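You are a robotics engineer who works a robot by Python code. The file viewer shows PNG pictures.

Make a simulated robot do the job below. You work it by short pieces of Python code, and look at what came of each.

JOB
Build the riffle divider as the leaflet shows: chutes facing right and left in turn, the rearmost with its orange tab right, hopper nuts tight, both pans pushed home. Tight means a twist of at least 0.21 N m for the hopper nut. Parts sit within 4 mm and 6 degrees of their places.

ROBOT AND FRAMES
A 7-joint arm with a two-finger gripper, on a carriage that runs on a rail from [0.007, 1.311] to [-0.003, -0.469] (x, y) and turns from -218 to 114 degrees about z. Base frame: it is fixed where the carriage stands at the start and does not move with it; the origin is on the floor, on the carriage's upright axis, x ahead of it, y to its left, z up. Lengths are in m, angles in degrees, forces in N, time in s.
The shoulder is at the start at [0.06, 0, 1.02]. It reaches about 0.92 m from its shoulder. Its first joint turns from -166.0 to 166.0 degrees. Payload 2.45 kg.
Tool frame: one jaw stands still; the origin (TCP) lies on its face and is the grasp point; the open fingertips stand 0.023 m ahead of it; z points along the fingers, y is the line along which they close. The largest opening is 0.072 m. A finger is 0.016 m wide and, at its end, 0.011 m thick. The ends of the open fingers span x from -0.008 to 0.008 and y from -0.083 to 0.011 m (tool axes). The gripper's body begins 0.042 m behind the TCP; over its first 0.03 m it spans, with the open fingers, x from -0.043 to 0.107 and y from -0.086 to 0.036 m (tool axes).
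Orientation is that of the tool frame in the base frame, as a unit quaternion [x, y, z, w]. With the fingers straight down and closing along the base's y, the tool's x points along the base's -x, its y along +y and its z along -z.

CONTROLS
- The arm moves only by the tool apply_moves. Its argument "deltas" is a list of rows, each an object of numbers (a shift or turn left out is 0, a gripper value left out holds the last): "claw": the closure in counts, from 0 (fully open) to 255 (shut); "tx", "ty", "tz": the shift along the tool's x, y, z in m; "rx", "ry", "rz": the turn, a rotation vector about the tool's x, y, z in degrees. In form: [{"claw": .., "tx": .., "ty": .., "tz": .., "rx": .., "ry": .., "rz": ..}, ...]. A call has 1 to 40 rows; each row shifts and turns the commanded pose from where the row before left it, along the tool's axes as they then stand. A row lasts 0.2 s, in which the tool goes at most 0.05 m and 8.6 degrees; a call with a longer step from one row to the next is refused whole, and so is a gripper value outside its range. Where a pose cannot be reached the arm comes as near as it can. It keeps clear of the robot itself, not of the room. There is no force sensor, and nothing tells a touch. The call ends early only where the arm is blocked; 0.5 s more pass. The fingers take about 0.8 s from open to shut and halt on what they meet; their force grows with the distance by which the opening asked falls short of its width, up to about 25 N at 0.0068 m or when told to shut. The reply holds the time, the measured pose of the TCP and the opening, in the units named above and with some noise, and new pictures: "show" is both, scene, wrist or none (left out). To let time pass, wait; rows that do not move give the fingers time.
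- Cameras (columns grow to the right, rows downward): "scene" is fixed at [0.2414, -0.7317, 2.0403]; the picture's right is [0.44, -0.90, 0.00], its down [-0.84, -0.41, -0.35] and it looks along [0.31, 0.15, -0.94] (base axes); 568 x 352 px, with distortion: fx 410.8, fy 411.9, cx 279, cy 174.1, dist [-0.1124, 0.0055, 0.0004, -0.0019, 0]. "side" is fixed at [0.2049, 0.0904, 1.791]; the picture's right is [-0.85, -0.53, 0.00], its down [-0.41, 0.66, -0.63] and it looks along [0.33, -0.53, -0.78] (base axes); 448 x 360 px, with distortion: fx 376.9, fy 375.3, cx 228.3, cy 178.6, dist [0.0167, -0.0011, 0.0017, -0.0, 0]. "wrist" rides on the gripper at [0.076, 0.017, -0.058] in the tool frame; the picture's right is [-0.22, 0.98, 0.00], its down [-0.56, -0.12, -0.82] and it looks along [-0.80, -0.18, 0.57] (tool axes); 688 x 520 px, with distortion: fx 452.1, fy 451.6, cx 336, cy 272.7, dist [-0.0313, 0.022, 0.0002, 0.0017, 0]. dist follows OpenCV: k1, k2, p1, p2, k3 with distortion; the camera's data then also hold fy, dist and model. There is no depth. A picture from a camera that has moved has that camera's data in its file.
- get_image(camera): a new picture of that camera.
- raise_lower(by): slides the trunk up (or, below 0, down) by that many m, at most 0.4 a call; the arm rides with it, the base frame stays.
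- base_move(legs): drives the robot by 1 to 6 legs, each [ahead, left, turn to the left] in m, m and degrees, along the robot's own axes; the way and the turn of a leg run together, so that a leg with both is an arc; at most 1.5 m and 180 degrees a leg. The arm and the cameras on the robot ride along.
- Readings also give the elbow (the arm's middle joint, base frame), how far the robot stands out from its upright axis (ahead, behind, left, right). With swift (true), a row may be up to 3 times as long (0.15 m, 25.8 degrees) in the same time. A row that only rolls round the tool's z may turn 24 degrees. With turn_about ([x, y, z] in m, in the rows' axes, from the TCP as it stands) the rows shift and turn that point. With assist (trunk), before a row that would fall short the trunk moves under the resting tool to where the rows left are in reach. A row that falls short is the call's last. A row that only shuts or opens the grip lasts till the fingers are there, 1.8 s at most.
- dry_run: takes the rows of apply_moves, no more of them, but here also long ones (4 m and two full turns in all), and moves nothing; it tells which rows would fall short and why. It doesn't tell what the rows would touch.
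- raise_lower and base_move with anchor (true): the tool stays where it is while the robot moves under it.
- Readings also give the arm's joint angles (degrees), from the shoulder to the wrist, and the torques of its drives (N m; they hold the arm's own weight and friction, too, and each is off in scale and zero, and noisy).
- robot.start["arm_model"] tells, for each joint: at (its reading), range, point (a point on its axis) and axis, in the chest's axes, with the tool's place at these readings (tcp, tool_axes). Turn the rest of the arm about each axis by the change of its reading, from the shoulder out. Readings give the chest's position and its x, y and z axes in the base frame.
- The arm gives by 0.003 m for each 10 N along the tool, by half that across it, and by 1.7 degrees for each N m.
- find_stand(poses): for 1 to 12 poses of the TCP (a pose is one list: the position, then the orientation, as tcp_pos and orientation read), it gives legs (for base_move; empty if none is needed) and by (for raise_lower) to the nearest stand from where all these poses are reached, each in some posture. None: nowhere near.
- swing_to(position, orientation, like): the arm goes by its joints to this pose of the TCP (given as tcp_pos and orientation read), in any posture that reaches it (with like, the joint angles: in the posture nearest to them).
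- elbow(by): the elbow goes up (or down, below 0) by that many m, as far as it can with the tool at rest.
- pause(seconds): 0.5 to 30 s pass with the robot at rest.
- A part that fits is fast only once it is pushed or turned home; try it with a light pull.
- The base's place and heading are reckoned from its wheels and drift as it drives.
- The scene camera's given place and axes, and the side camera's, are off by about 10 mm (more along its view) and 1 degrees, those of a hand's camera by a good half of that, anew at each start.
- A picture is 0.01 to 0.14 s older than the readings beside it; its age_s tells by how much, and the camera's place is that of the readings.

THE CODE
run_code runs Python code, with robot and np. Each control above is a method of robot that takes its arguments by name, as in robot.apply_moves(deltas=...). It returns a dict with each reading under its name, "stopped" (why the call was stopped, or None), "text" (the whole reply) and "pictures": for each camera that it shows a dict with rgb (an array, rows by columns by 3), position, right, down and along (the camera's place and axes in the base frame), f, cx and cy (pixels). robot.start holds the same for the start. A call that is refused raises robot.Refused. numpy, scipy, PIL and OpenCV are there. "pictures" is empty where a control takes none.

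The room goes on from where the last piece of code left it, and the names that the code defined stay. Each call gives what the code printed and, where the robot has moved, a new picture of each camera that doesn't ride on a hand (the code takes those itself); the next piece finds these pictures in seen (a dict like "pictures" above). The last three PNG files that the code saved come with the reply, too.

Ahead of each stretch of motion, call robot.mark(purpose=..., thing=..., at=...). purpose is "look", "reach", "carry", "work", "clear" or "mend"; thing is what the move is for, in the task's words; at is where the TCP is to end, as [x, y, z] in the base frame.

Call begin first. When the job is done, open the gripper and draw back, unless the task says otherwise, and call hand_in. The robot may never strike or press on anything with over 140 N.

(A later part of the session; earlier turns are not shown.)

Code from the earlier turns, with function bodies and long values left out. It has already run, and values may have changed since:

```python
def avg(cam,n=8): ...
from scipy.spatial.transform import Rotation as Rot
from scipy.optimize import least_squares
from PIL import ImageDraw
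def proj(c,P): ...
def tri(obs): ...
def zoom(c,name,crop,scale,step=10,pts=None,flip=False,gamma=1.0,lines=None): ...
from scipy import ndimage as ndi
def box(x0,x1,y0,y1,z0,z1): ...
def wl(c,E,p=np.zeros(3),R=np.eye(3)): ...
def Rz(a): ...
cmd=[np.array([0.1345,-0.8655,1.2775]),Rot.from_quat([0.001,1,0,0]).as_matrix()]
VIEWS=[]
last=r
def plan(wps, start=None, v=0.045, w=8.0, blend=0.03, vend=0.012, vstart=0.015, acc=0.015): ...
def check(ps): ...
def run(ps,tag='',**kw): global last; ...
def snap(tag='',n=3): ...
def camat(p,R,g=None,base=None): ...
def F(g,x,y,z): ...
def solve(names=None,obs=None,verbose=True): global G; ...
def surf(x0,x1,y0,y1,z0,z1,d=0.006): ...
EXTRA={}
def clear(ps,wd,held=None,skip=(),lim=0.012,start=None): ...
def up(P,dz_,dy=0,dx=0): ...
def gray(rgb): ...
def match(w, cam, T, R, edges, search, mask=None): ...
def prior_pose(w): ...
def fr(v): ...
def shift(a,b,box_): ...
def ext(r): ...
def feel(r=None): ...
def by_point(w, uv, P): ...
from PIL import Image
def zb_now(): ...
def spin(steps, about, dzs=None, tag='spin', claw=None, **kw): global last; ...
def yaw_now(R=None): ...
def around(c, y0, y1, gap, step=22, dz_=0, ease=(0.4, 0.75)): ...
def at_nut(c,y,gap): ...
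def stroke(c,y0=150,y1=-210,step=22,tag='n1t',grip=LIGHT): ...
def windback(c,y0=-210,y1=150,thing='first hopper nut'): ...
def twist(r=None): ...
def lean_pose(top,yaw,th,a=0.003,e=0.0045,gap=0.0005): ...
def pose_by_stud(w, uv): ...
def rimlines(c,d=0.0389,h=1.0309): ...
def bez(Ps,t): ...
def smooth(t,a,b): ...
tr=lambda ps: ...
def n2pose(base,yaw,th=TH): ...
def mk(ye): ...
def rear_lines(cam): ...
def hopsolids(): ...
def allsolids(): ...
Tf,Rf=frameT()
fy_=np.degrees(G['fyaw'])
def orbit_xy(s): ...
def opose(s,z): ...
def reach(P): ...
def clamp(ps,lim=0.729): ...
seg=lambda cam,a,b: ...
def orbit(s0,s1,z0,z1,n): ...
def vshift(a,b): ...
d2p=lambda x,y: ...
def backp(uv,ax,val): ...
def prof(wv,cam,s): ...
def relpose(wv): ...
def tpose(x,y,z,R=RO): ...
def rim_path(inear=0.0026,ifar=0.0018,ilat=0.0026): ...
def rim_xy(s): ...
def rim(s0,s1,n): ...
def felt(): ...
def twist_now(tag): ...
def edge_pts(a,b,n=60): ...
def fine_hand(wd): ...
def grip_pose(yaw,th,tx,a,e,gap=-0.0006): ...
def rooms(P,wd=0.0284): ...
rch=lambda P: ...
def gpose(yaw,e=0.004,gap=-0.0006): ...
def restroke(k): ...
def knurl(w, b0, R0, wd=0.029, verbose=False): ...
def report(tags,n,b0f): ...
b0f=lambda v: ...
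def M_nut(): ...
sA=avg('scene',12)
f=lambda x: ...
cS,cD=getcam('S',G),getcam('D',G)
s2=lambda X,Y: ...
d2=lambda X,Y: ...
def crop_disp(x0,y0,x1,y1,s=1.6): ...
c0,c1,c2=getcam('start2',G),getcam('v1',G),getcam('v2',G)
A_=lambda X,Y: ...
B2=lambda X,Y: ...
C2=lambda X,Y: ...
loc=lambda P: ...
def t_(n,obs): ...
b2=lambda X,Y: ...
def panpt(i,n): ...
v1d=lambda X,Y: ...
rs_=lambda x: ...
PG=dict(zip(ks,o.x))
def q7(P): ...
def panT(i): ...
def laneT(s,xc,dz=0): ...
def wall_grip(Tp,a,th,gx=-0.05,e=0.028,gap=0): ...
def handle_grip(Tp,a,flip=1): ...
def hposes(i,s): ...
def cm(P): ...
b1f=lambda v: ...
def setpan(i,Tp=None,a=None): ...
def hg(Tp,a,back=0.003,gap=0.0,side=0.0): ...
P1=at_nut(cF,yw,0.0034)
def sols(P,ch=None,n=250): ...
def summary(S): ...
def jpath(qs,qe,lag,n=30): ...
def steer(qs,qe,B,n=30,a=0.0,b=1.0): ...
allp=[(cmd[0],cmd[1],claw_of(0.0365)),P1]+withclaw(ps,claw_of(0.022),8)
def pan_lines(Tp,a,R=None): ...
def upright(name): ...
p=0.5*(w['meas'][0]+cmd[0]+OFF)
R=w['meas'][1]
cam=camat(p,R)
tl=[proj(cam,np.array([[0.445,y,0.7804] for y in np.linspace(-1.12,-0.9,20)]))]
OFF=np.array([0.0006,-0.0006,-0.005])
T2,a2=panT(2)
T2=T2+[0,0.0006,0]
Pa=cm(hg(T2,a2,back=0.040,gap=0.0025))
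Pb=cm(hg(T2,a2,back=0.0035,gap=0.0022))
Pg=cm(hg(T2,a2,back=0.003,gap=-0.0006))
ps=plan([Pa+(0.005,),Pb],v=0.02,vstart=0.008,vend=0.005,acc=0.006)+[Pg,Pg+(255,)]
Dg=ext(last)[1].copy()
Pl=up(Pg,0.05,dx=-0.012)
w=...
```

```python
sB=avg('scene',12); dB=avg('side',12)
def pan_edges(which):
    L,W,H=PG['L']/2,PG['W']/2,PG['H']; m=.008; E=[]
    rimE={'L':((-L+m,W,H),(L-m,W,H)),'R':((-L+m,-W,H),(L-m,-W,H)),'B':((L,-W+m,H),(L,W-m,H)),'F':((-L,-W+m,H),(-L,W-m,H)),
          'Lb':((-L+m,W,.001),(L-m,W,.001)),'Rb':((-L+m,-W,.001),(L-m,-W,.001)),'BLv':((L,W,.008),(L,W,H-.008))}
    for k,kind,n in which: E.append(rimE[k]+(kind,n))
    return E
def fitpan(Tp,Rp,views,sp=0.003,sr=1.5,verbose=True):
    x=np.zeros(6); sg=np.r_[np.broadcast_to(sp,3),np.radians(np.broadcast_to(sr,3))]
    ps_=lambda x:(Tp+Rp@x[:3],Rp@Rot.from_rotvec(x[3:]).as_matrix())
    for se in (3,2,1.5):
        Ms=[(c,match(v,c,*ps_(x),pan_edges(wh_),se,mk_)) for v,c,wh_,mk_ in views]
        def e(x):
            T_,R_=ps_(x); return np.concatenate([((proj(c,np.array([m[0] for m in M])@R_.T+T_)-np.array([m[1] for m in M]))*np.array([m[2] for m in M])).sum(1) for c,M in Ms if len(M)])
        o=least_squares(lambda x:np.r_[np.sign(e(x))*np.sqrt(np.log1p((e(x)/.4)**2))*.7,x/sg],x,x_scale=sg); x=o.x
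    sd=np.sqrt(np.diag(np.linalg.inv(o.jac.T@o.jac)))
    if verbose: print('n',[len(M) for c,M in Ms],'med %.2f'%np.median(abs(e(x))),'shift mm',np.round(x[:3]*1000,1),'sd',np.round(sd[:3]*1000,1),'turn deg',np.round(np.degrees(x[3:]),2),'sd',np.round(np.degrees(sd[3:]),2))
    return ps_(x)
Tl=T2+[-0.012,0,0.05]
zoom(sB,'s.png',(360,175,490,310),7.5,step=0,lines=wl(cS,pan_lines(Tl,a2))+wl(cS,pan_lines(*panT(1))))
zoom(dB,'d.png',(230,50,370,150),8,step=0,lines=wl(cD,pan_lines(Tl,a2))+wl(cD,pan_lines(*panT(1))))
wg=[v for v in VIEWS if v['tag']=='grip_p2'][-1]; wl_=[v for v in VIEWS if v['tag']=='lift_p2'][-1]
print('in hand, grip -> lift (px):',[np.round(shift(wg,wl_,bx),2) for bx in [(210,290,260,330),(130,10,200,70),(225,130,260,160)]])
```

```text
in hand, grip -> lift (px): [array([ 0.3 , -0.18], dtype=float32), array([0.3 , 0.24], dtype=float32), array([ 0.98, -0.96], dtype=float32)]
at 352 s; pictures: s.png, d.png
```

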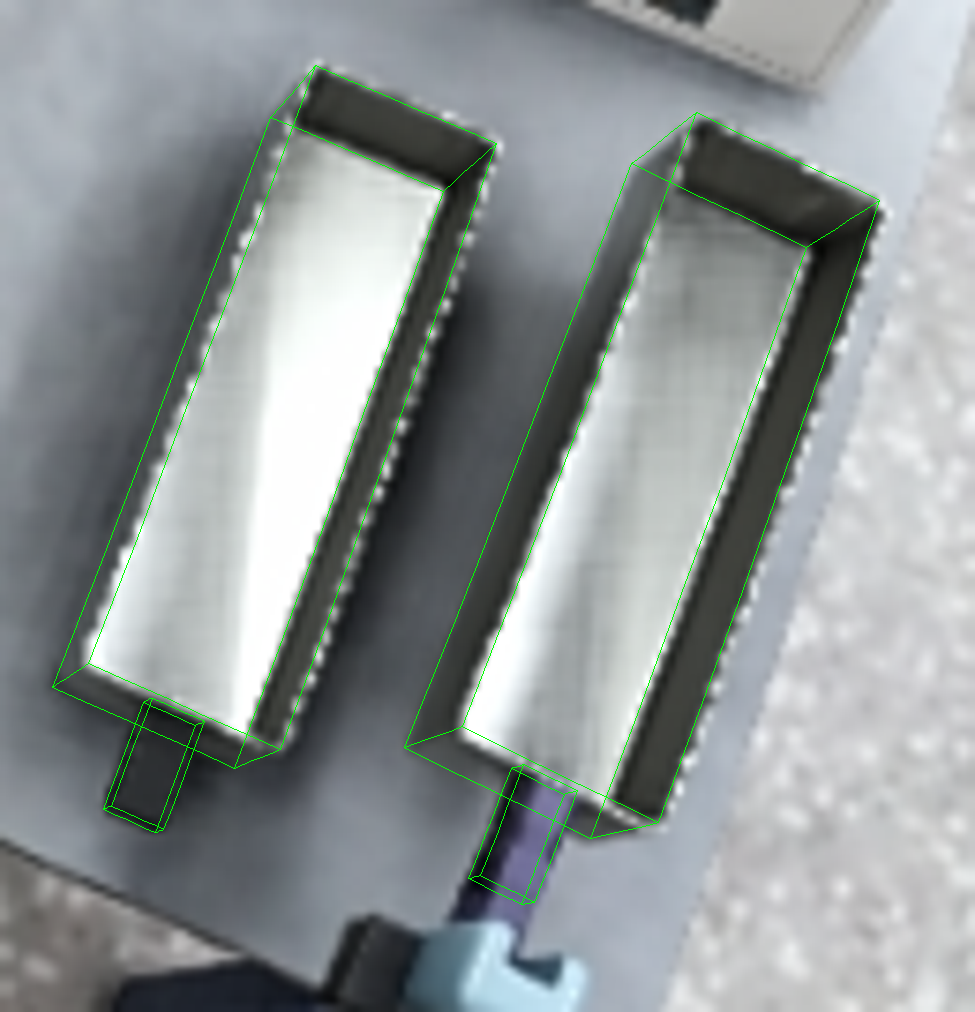

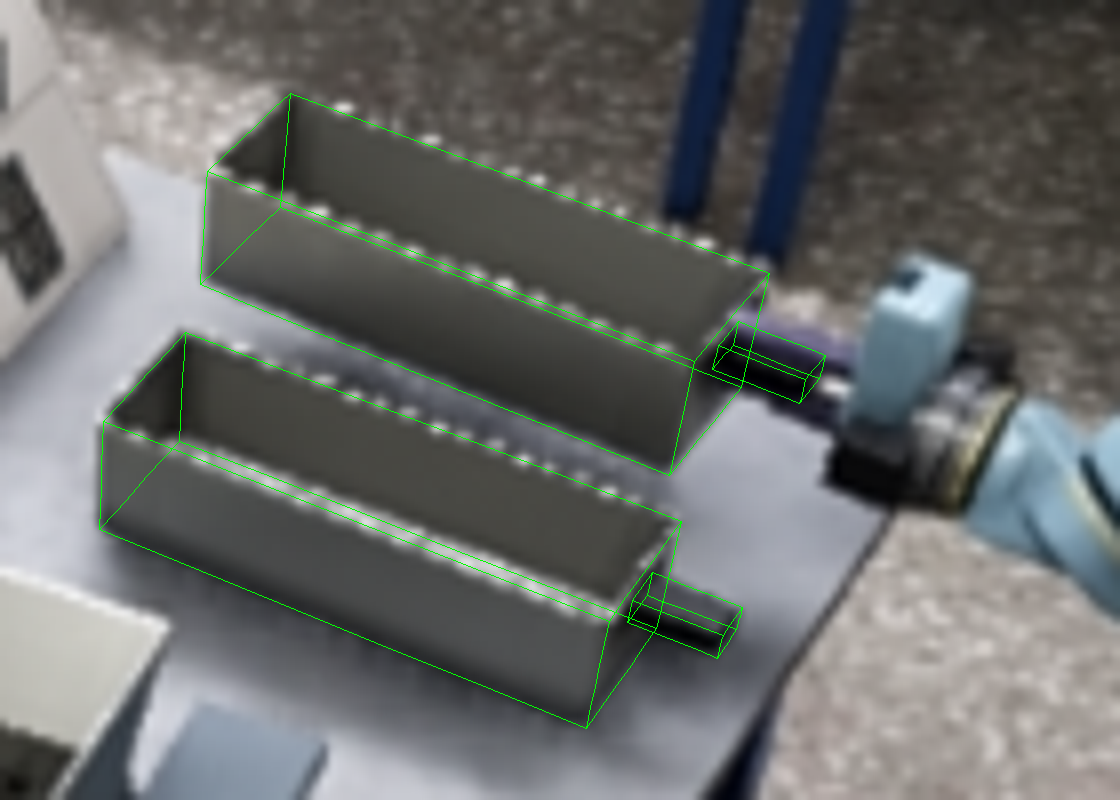

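```python
def rimprof(v,c,Tp,Rp,side,x0,x1,z=None,rng_=0.012,axis=1):
    z=PG['H'] if z is None else z; ys=side+np.arange(-rng_,rng_,0.0002); xs=np.linspace(x0,x1,80)
    P=np.stack(np.broadcast_arrays(xs[None,:],ys[:,None],z),-1)
    if axis==0: P=P[...,[1,0,2]]
    uv=proj(c,P.reshape(-1,3)@Rp.T+Tp); g=ndi.map_coordinates(gray(v['rgb']),[uv[:,1],uv[:,0]],order=3).reshape(len(ys),-1)
    return ys,g.mean(1)
def plotp(curves,name,rows=2):
    n=len(curves); cols=int(np.ceil(n/rows)); im=Image.new('RGB',(cols*300,rows*260),'white'); d=ImageDraw.Draw(im)
    for i,(t,cs) in enumerate(curves):
        ox,oy=(i%cols)*300,(i//cols)*260; ys=cs[0][0]
        for m in range(int(np.ceil(ys[0]*500)),int(ys[-1]*500)+1):
            x=ox+10+(m/500-ys[0])/(ys[-1]-ys[0])*280; d.line([x,oy+15,x,oy+240],fill=(220,220,220)); d.text((x-8,oy+243),str(m*2),fill='black')
        for (ys,g),col in zip(cs,('red','green','blue')): d.line([(ox+10+j/(len(ys)-1)*280,oy+240-gg*0.85) for j,gg in enumerate(g)],fill=col)
        d.text((ox+10,oy+2),t,fill='black')
    im.save(name)
cv=[]
for nm,v,c,(Tp,a) in (('S pan1',sB,cS,panT(1)),('S pan2 table',sA,cS,(T2,a2)),('S pan2 up',sB,cS,(Tl,a2)),('D pan1',dB,cD,panT(1)),('D pan2 up',dB,cD,(Tl,a2))):
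    for sd_ in (1,-1): cv.append((nm+' side %d (red front, green mid, blue rear)'%sd_,[rimprof(v,c,Tp,Rz(a),sd_*0.041,x0,x0+.08) for x0 in (-.12,-.04,.04)]))
plotp(cv,'a.png',rows=3)
```

```text
at 352 s; pictures: a.png
```

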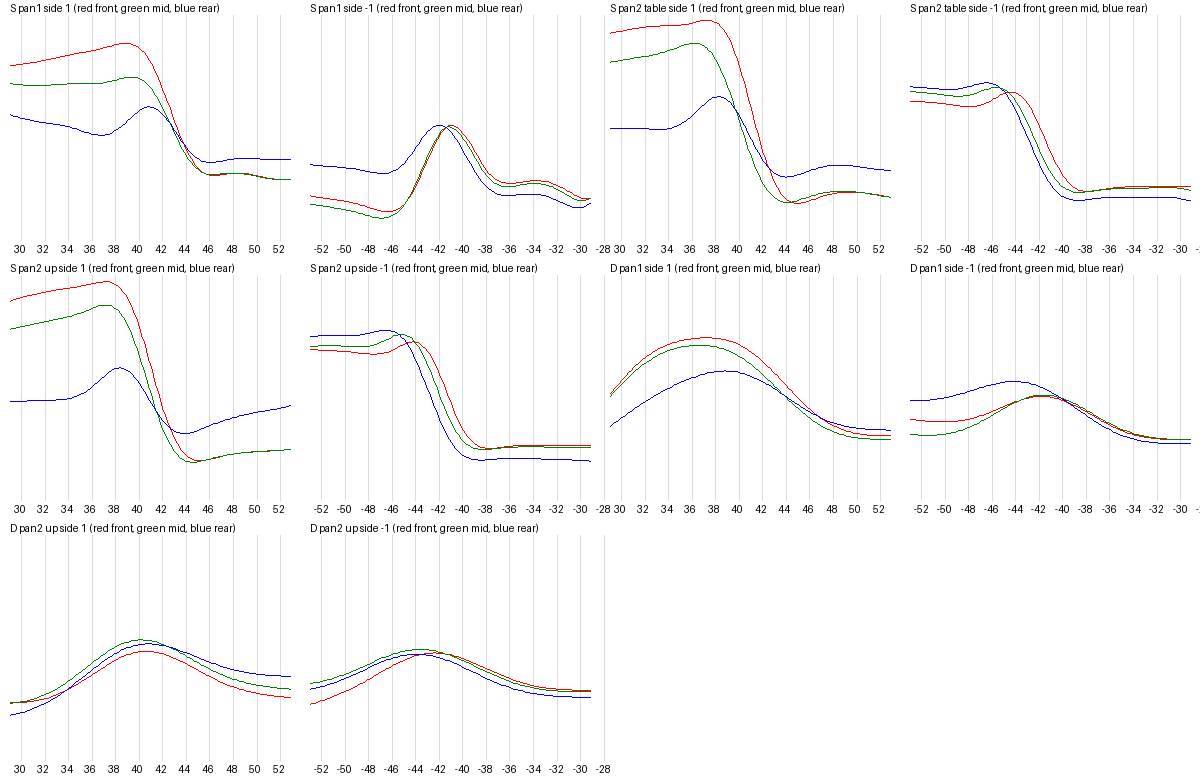

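```python
print('trunk FR',tri([(cS,(213,315)),(cD,(368,226))])); print('trunk FL',tri([(cS,(109,266)),(cD,(315,331))]))
PG['W']=0.084; PG['a1']-=0.2; setpan(1); EXTRA.pop('pan2'); EXTRA.pop('hdl2')
OFF=np.array([0.0007,-0.0003,-0.0055])
Tp_=Tl+[0,-0.0017,-0.0005]; Rp_=Rz(a2-0.55)
HP=(cmd[1].T@(Tp_-(cmd[0]+OFF)),cmd[1].T@Rp_); print(HP[0])
L,W,H=PG['L'],PG['W'],PG['H']
PPTS=np.r_[surf(-L/2,L/2,-W/2,W/2,0,H,.008)]
def hold(Tp,Rp): R=Rp@HP[1].T; return np.array(Tp)-R@HP[0]-OFF,R
def lp(x,y,z,da=0): return hold(F(G,x,y,z),Rz(fy_+da))
l0=(Tp_-Tf)@Rf; print(l0)
wps=[hold(Tp_+[-0.025,0.005,0.05],Rp_)+(0.03,),lp(-0.30,-0.30,0.885,-2)+(0.07,),lp(-0.332,-0.12,0.82)+(0.04,),lp(-0.326,-0.0462,0.797)+(0.02,),lp(-0.281,-0.0462,0.794)]
ps=plan(wps,v=0.04,w=8,vstart=0.008,vend=0.006,acc=0.006)
print(len(ps),clear(tr(ps),0.0143,held=PPTS@HP[1].T+HP[0],lim=0.03,start=(cmd[0]+OFF,cmd[1]))); print(check(ps+[lp(0.003,-0.0462,0.789)]))
print([np.round(e[0]-e[1][:,2]*.1816,3).tolist() for e in ps[-6:]])
```

```text
trunk FR (array([ 0.1785, -0.5693,  0.9162]), [array([-1.1,  2.4]), array([-2.5, -1. ])])
trunk FL (array([ 0.1773, -0.2432,  0.9017]), [array([ 0.7, -1.3]), array([1.6, 0.8])])
[0.002  0.0458 0.1594]
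[-0.0881 -0.5347  0.8299]
21 reach 0.694; held-post-1-1 3.8@20, held-plate 6.0@20, held-gR 12.3@20, held-gC 12.3@20, held-table 14.0@20, held-pan1 27.2@10
every row is in reach
[[0.032, -0.713, 0.865], [0.031, -0.683, 0.856], [0.037, -0.661, 0.849], [0.055, -0.656, 0.847], [0.068, -0.654, 0.846], [0.075, -0.654, 0.845]]
at 352 s; pictures: scene, side
```

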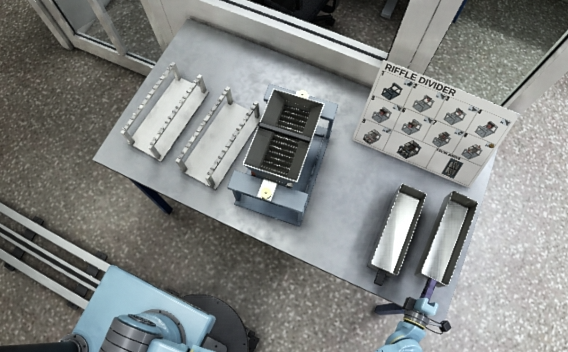

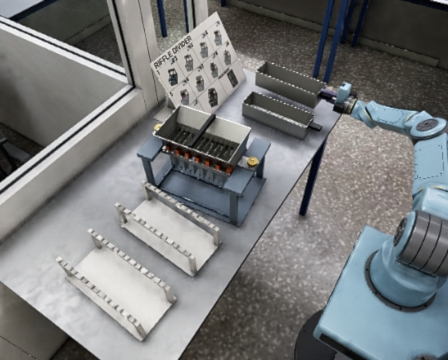

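```python
run(ps,'carryP2'); print(feel(),np.round(ext(last)[1],2))
w=snap('mouth_p2',5); zoom(w,'b.png',(0,0,688,520),1.5,step=0,gamma=.75); upright('b.png')
sC=avg('scene',14); dC=avg('side',14)
Tm,Rm=F(G,-0.281,-0.0462,0.794),Rf
def ploc(Tp,Rp): return pan_lines(Tp,0,Rp)
base_lines=np.concatenate([box(-.176,.176,-.11,.11,.788,.788),box(-.1355,.136,-.0016,.0016,.788,.796),box(-.1355,.136,-.094,-.0908,.788,.796),box(-.162,-.138,-.108,-.0988,.788,.947),box(-.1737,-.1206,-.109,.109,.947,.9621)])@Rf.T+Tf
zoom(sC,'s.png',(205,170,325,320),7,step=0,gamma=.8,lines=wl(cS,ploc(Tm,Rm))+wl(cS,base_lines))
zoom(dC,'d.png',(215,140,375,260),7,step=0,gamma=.8,lines=wl(cD,ploc(Tm,Rm))+wl(cD,base_lines))
```

```text
carryP2 21 rows t 356.8 tcp [ 0.2568 -0.6351  0.8388] err(mm) [ 1.  -1.4 -6.5] rot(deg) [-0.11 -0.12  0.09] grip 0.0143 q [128.5, 98.1, 30.2, 142.1, -88.4, -40.0, -122.3] tq [-1.39, -15.35, 5.29, 8.01, -0.5, -1.46, -0.37] chest z 1.093 stopped None
force on hand [-4.2  0.1 -6. ] N, j7 -0.36 Nm [-0.19  0.44  3.03  2.29 -0.47 -0.51 -0.36]
at 357 s; pictures: scene, side, b.png, s.png, d.png
```

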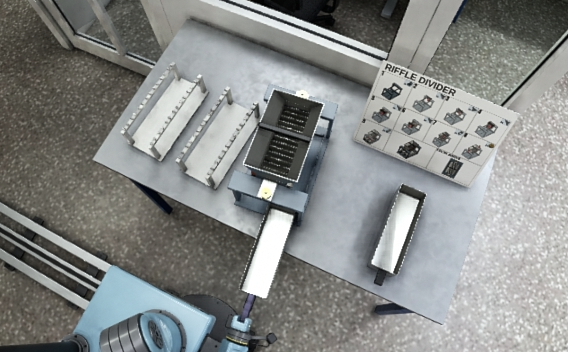

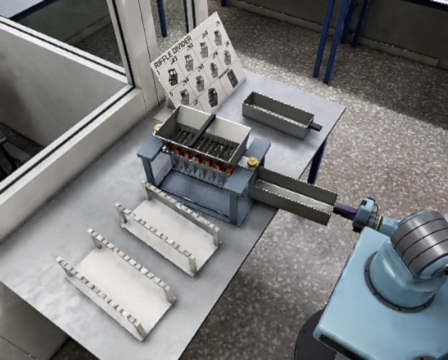

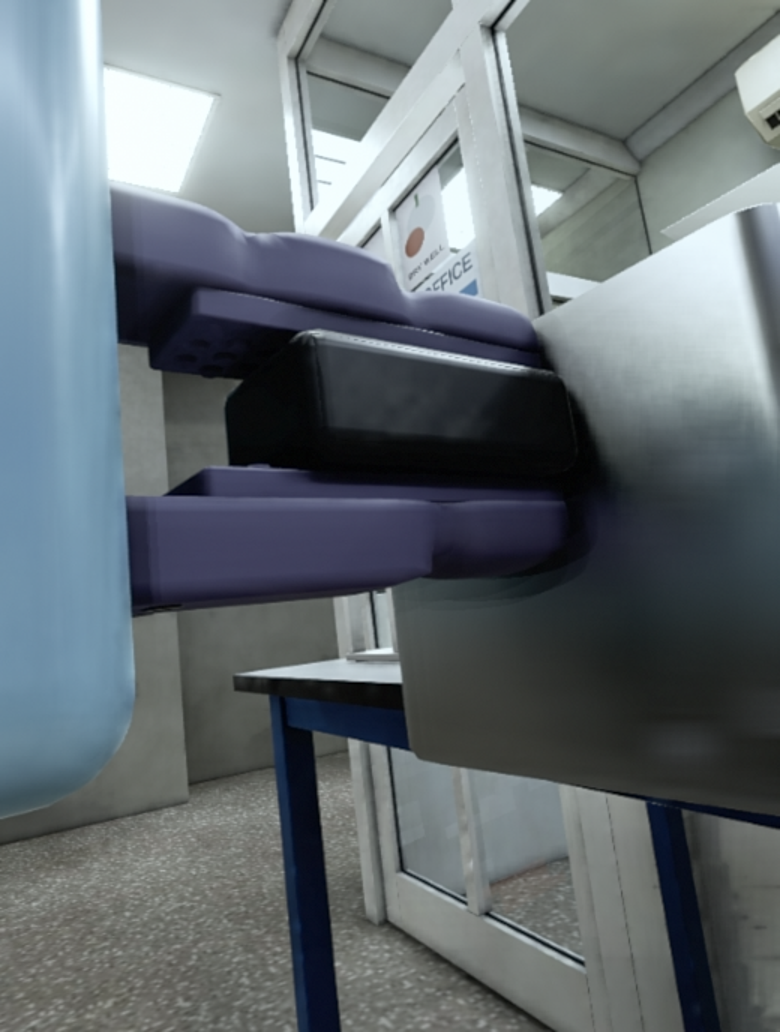

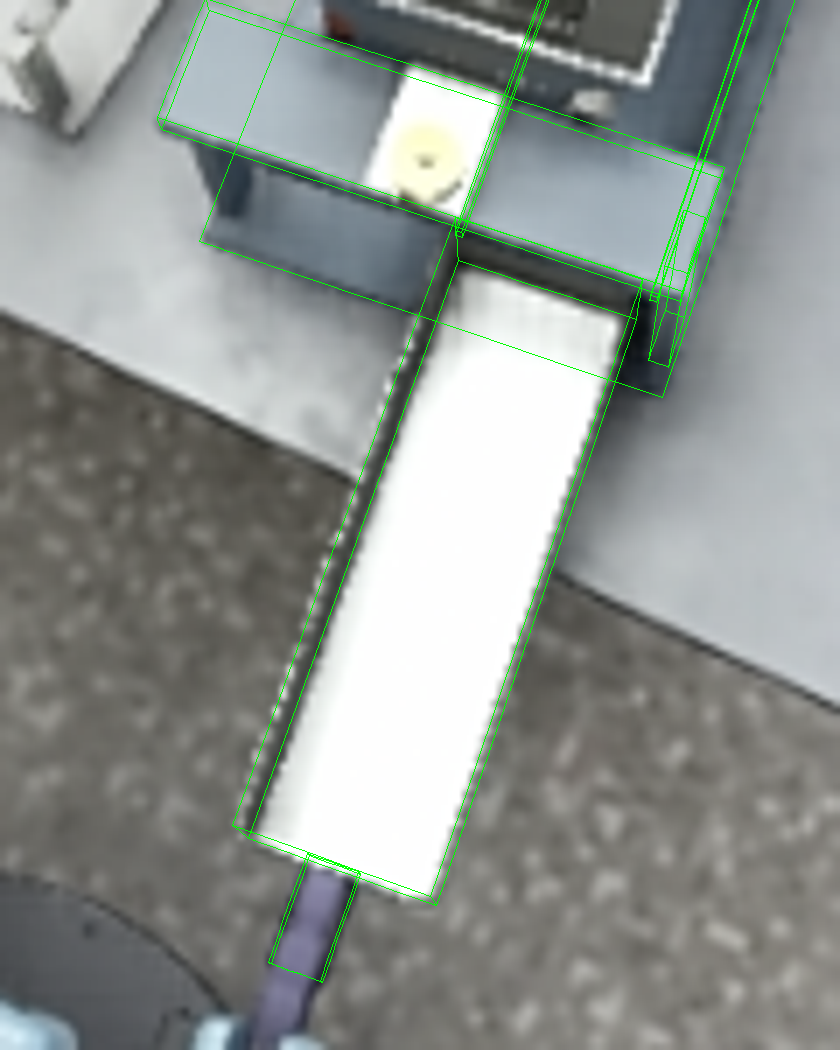

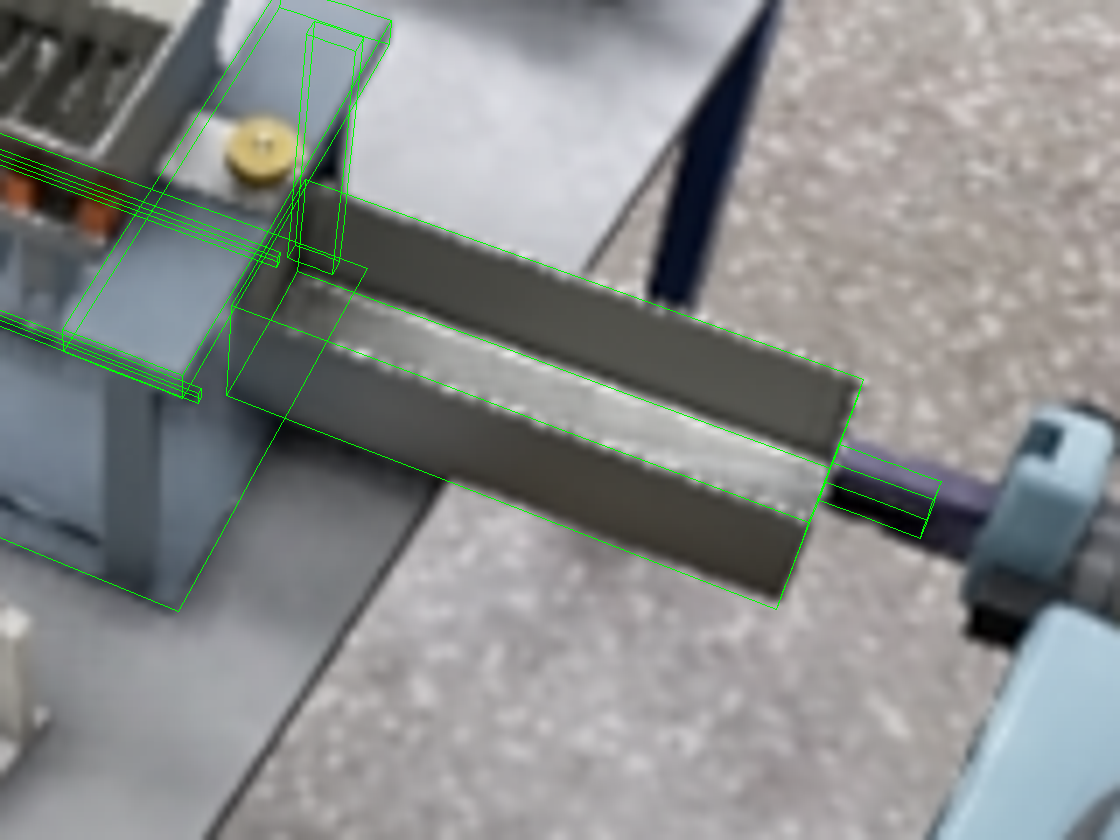

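```python
def mouthcheck(sv,dv,Tm,Rm,name='a.png'):
    cv=[]
    for nm,v,c in (('S',sv,cS),('D',dv,cD)):
        for sd_ in (1,-1): cv.append((nm+' rim side %d (red front, blue rear)'%sd_,[rimprof(v,c,Tm,Rm,sd_*0.041,x0,x0+.07) for x0 in (-.12,-.045,.035)]))
    cv.append(('D left bottom edge',[rimprof(dv,cD,Tm,Rm,0.041,x0,x0+.06,z=0.001) for x0 in (-.12,-.05,.02)]))
    for sd_ in (1,-1): cv.append(('S crossbar end %d'%sd_,[rimprof(sv,cS,Tf,Rf,sd_*0.109,x0,x0+.04,z=.9621) for x0 in (-.168,)]))
    cv.append(('S plate edges L',[rimprof(sv,cS,Tf,Rf,0.109,-.174,-.16,z=.788)])); cv.append(('S plate edge R',[rimprof(sv,cS,Tf,Rf,-0.109,x0,x0+.06,z=.788) for x0 in (-.06,0)]))
    plotp(cv,name,rows=3)
mouthcheck(sC,dC,Tm,Rm)
```

```text
at 357 s; pictures: a.png
```

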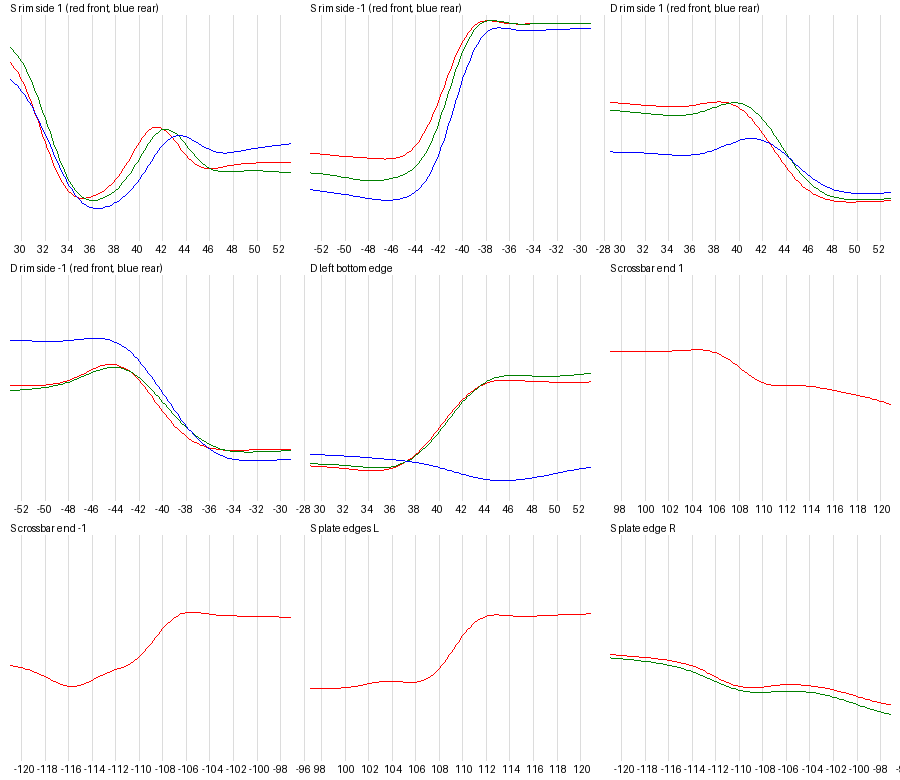

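```python
Tp_=Tm+Rf@[0,0.0014,0]; Rp_=Rz(fy_+0.55)
HP=(cmd[1].T@(Tp_-(cmd[0]+OFF)),cmd[1].T@Rp_)
Db=ext(last); 
ps=plan([lp(-0.276,-0.0462,0.7925)+(0.003,),lp(-0.250,-0.0462,0.791)],v=0.01,vstart=0.003,vend=0.006,acc=0.003)
run(ps,'enterP2'); print(np.round(ext(last)[0]-Db[0],1),np.round(ext(last)[1]-Db[1],2))
sC=avg('scene',12); dC=avg('side',12); Tm=F(G,-0.250,-0.0462,0.791)
cv=[]
for nm,v,c in (('S',sC,cS),('D',dC,cD)):
    for sd_ in (1,-1): cv.append((nm+' rim side %d (red front, blue rear)'%sd_,[rimprof(v,c,Tm,Rm,sd_*0.041,x0,x0+.06) for x0 in (-.12,-.055,.01)]))
plotp(cv,'a.png',rows=2)
zoom(dC,'d.png',(215,140,375,260),7,step=0,gamma=.8,lines=wl(cD,ploc(Tm,Rm)))
```

```text
enterP2 5 rows t 358.1 tcp [ 0.2873 -0.6304  0.8365] err(mm) [ 0.7  0.  -5.8] rot(deg) [0.05 0.17 0.24] grip 0.0143 q [125.3, 102.0, 33.6, 141.7, -78.6, -38.5, -131.4] tq [-1.58, -14.54, 5.81, 7.86, -0.57, -1.35, -0.33] chest z 1.093 stopped None
[-0.2  0.  -0. ] [-0.19  0.03  0.02 -0.22 -0.07  0.    0.04]
at 358 s; pictures: scene, side, a.png, d.png
```

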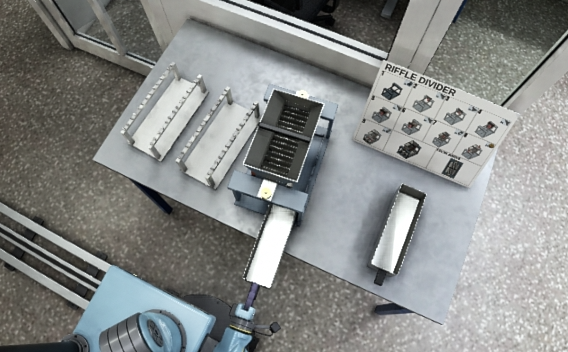

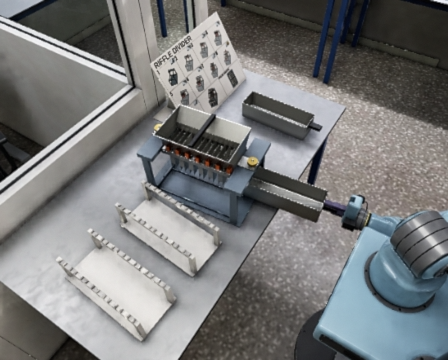

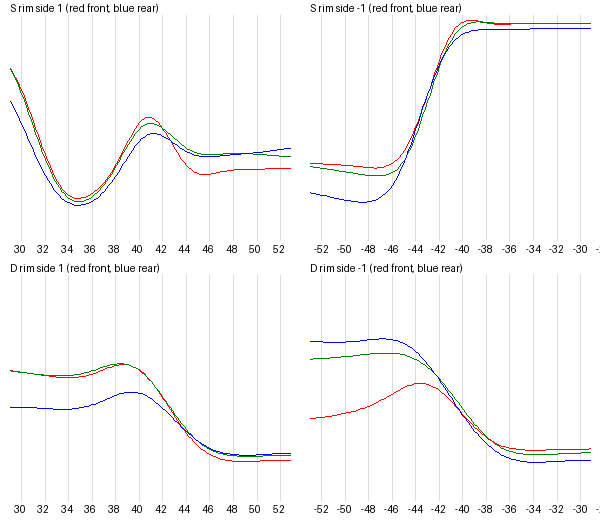

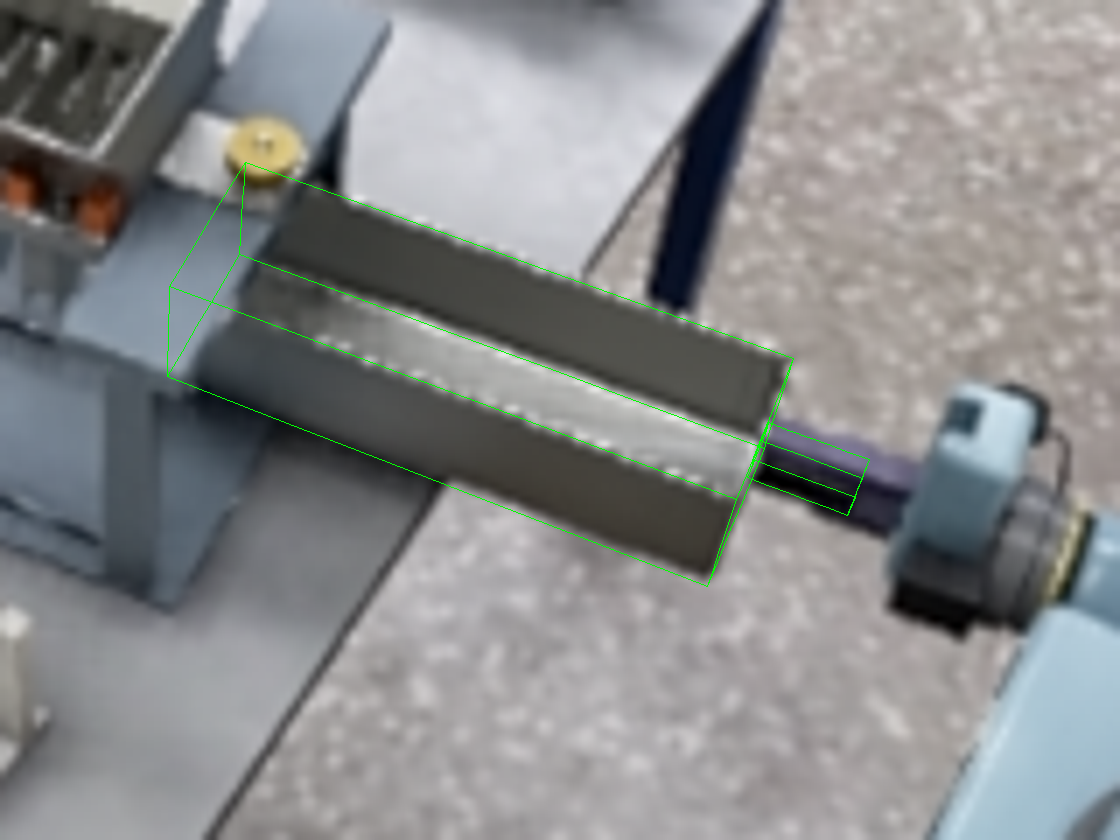

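```python
ps=plan([lp(-0.15,-0.0462,0.7895)+(0.02,),lp(-0.008,-0.0462,0.7888)],v=0.028,vstart=0.008,vend=0.004,acc=0.005)
print(len(ps),clear(tr(ps),0.0143,lim=0.03,start=(cmd[0]+OFF,cmd[1]))); t=check(ps+[lp(0.006,-0.0462,0.7885)]); print(t)
if t.startswith('every'):
    run(ps,'slideP2'); print(feel(),np.round(ext(last)[1],2))
    w=snap('slide_p2',5); zoom(w,'b.png',(0,0,688,520),1.5,step=0,gamma=.6); upright('b.png')
    dC=avg('side',12); Tm=F(G,-0.008,-0.0462,0.7888); zoom(dC,'d.png',(140,110,300,230),7,step=0,gamma=.7,lines=wl(cD,ploc(Tm,Rm)))
```

```text
13 reach 0.429; wrist-table 17.8@12, cam-table 18.6@12, housing-table 24.6@12, mov-bodyk13 29.2@12
every row is in reach
slideP2 13 rows t 361.1 tcp [ 0.529  -0.6056  0.8353] err(mm) [ 1.6  0.5 -4.8] rot(deg) [0.05 0.17 0.24] grip 0.0143 q [81.2, 104.7, 52.1, 122.3, -38.0, -59.0, -135.8] tq [-0.98, -17.71, 9.25, 4.96, -1.06, -1.32, -0.37] chest z 1.100 stopped None
force on hand [ 0.3 -0.1 -5.7] N, j7 -0.36 Nm [ 0.22 -0.93  2.57  1.09 -0.83 -0.53 -0.36]
at 361 s; pictures: scene, side, b.png, d.png
```

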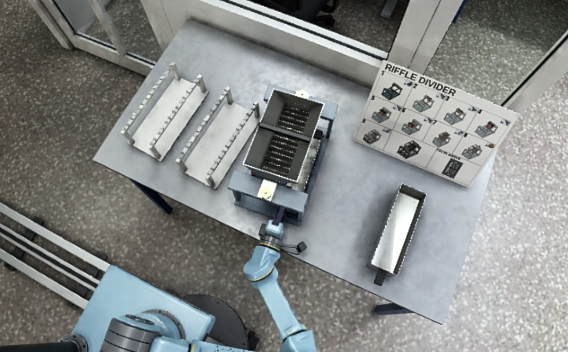

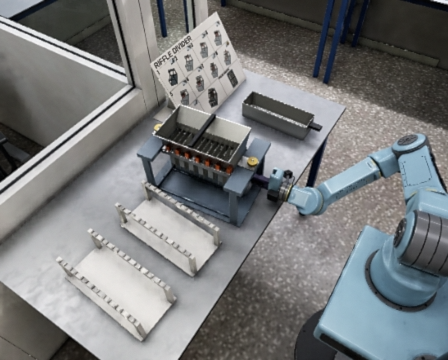

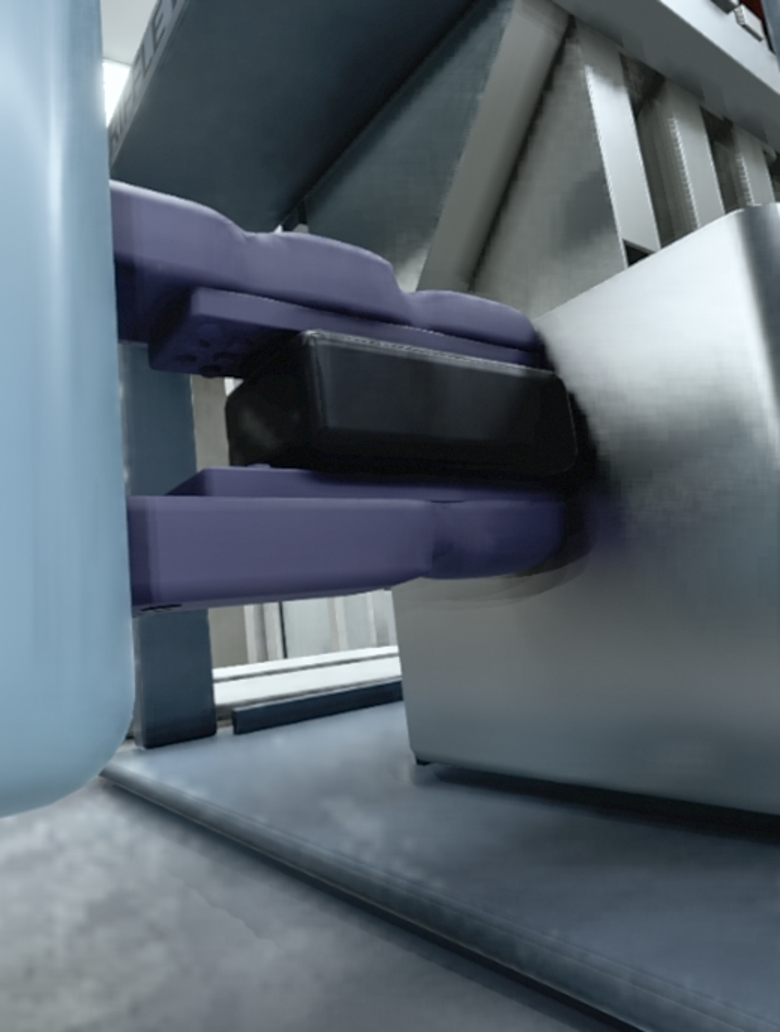

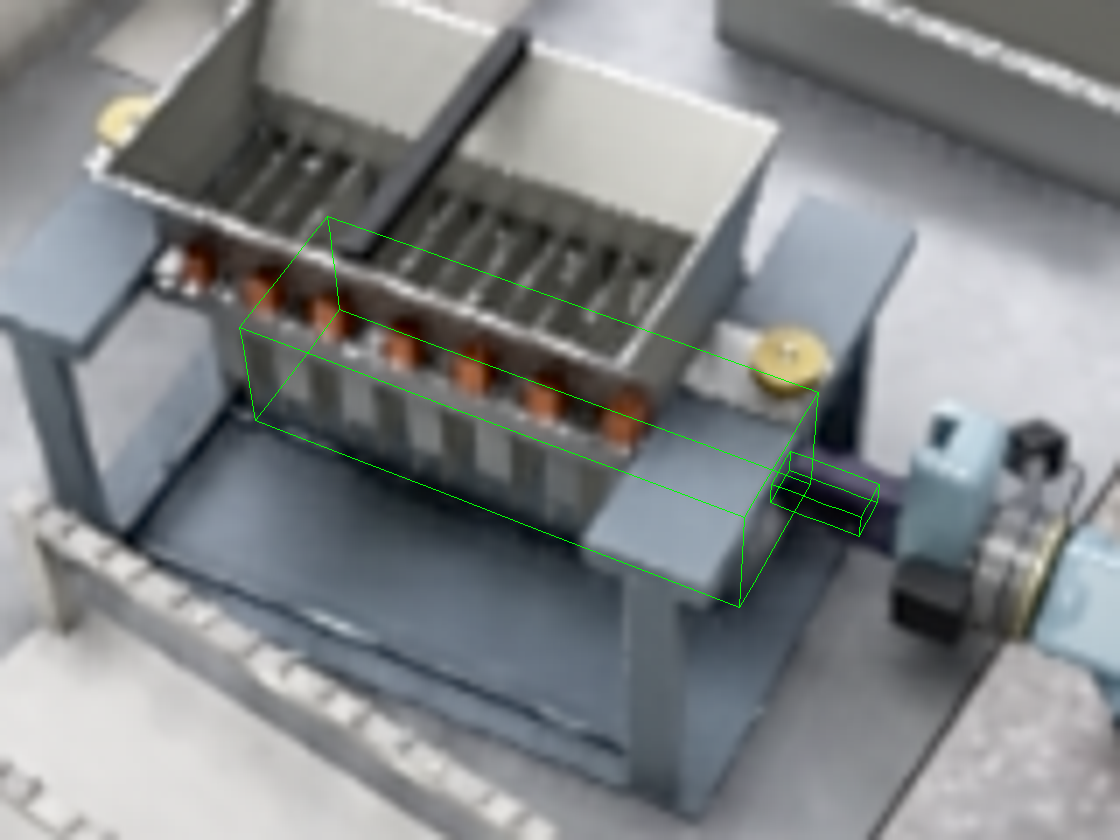

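```python
Fb=ext(last)[0].copy(); ws=w
robot.mark(purpose='work',thing='first pan',at=[float(x) for x in lp(0.004,-0.0462,0.7875)[0]])
def push_home(y,xs,z=0.7872,tag='home'):
    for x in xs:
        run([lp(x,y,z)],tag); f=(ext(last)[0]-Fb)@Rf; print('   x %.4f force'%x,np.round(f,1))
        if f[0]<-11: break
    return x
xe=push_home(-0.0462,(-0.002,0.002,0.005,0.008,0.011))
w=snap('home_p2',5); zoom(w,'b.png',(0,0,688,520),1.5,step=0,gamma=.6); upright('b.png')
print('in hand (px):',[np.round(shift(ws,w,bx),2) for bx in [(210,290,260,330),(130,10,200,70)]])
```

```text
home 1 rows t 361.7 tcp [ 0.5346 -0.6064  0.8324] err(mm) [ 1.3 -1.  -6.1] rot(deg) [0.11 0.12 0.29] grip 0.0143 q [79.8, 104.3, 51.9, 121.3, -37.8, -59.8, -134.4] tq [-1.01, -18.53, 8.92, 5.18, -1.05, -1.26, -0.33] chest z 1.100 stopped None
   x -0.0020 force [ 1.4 -0.2  0. ]
home 1 rows t 362.1 tcp [ 0.5395 -0.604   0.8334] err(mm) [ 2.2  1.  -5.1] rot(deg) [0.11 0.12 0.29] grip 0.0143 q [79.4, 104.2, 52.2, 120.9, -37.5, -59.8, -134.4] tq [-1.11, -17.79, 9.18, 4.99, -1.2, -1.24, -0.29] chest z 1.100 stopped None
   x 0.0020 force [ 0.6 -0.7 -0.2]
home 1 rows t 362.6 tcp [ 0.5377 -0.6048  0.8344] err(mm) [-2.6 -0.1 -4.1] rot(deg) [0.05 0.17 0.24] grip 0.0143 q [79.2, 104.2, 52.3, 120.8, -37.3, -59.8, -134.4] tq [-2.82, -18.49, 10.16, 4.42, -1.03, -1.11, -0.33] chest z 1.100 stopped None
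   x 0.0050 force [-5.8 -1.1  0.6]
home 1 rows t 363.0 tcp [ 0.5378 -0.605   0.8347] err(mm) [-5.5 -0.6 -3.8] rot(deg) [0.05 0.17 0.24] grip 0.0143 q [79.2, 104.1, 52.3, 120.8, -37.2, -59.7, -134.3] tq [-3.96, -18.72, 11.12, 2.64, -1.07, -1.07, -0.29] chest z 1.100 stopped None
   x 0.0080 force [-13.3  -0.4   1.2]
in hand (px): [array([-0.19,  0.3 ], dtype=float32), array([1.67, 1.11], dtype=float32)]
at 363 s; pictures: scene, side, b.png
```

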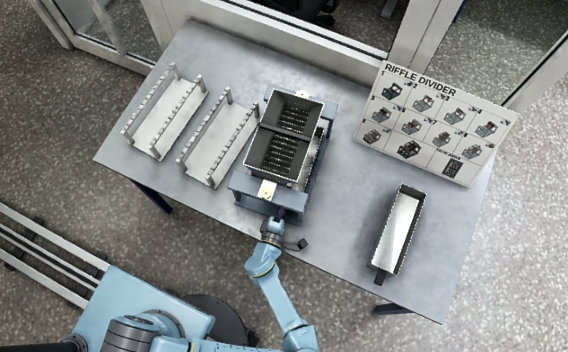

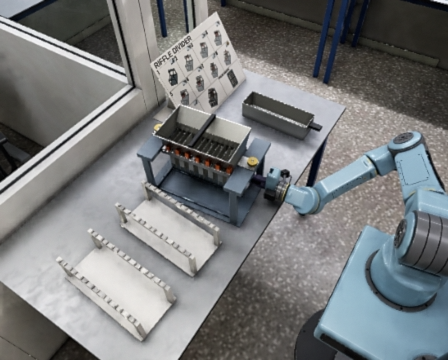

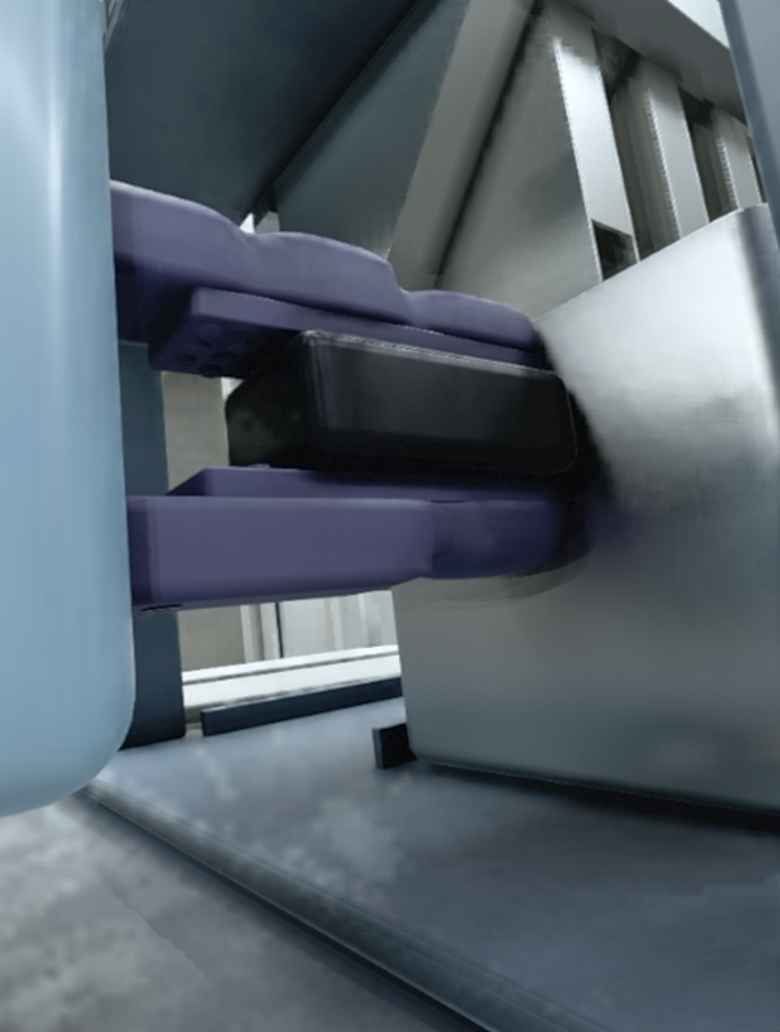

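```python
wh2=w
run([lp(0.003,-0.0462,0.7872),lp(0.0003,-0.0462,0.7872)],'pulltest'); print('force',np.round((ext(last)[0]-Fb)@Rf,1))
w=snap('pull_p2',5)
bxs=[(480,250,520,290),(465,370,500,400),(130,60,200,140)]
print('background shift (px)',[np.round(shift(wh2,w,bx),2) for bx in bxs])
c_=camat(cmd[0]+OFF,cmd[1]); Pq=F(G,-.1355,0,.79); print('px per mm of travel',proj(c_,[Pq]),proj(c_,[Pq+Rf[:,0]*.001])-proj(c_,[Pq]))
```

```text
pulltest 2 rows t 363.8 tcp [ 0.536  -0.604   0.8333] err(mm) [ 0.4  1.2 -5.2] rot(deg) [0.05 0.17 0.24] grip 0.0143 q [79.5, 104.0, 52.0, 121.3, -37.4, -60.1, -134.3] tq [-0.88, -18.71, 9.34, 5.3, -1.25, -1.16, -0.25] chest z 1.100 stopped None
force [ 1.5 -0.5 -0.9]
background shift (px) [array([ 0.12, -8.57], dtype=float32), array([-0.09, -6.38], dtype=float32), array([-2.06, -5.75], dtype=float32)]
px per mm of travel [[500.1862 262.698 ]] [[-0.6996 -2.6832]]
at 364 s; pictures: scene, side
```

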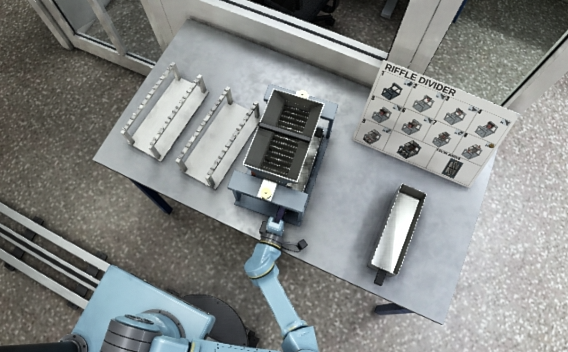

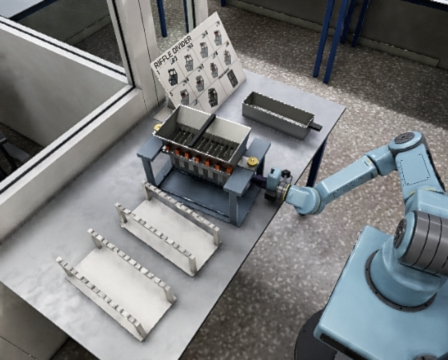

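```python
cv=[]
for nm,v,c in (('S',sB,cS),('D',dB,cD)):
    for sd_ in (1,-1): cv.append((nm+' pan1 end %d'%sd_,[rimprof(v,c,panT(1)[0],Rz(PG['a1']),sd_*0.1335,x0,x0+.016,axis=0) for x0 in (-.033,.017)]))
plotp(cv,'a.png',rows=2)
vH=[v for v in VIEWS if v['tag']=='preH'][0]; cH=camat(*(vH.get('true') or prior_pose(vH)))
stopl=np.concatenate([box(.136,.146,-.094,.094,.788,.80),box(-.1355,.136,-.0016,.0016,.788,.796),box(.138,.162,.0988,.108,.788,.85),box(.138,.162,-.108,-.0988,.788,.85)])@Rf.T+Tf
zoom(vH,'b.png',(180,320,320,440),8,step=0,flip=True,gamma=.55,lines=wl(cH,stopl))
zoom(VIEWS[2],'c.png',(205,185,330,265),9,step=0,flip=True,gamma=.6,lines=wl(c2,stopl))
```

```text
at 364 s; pictures: a.png, b.png, c.png
```

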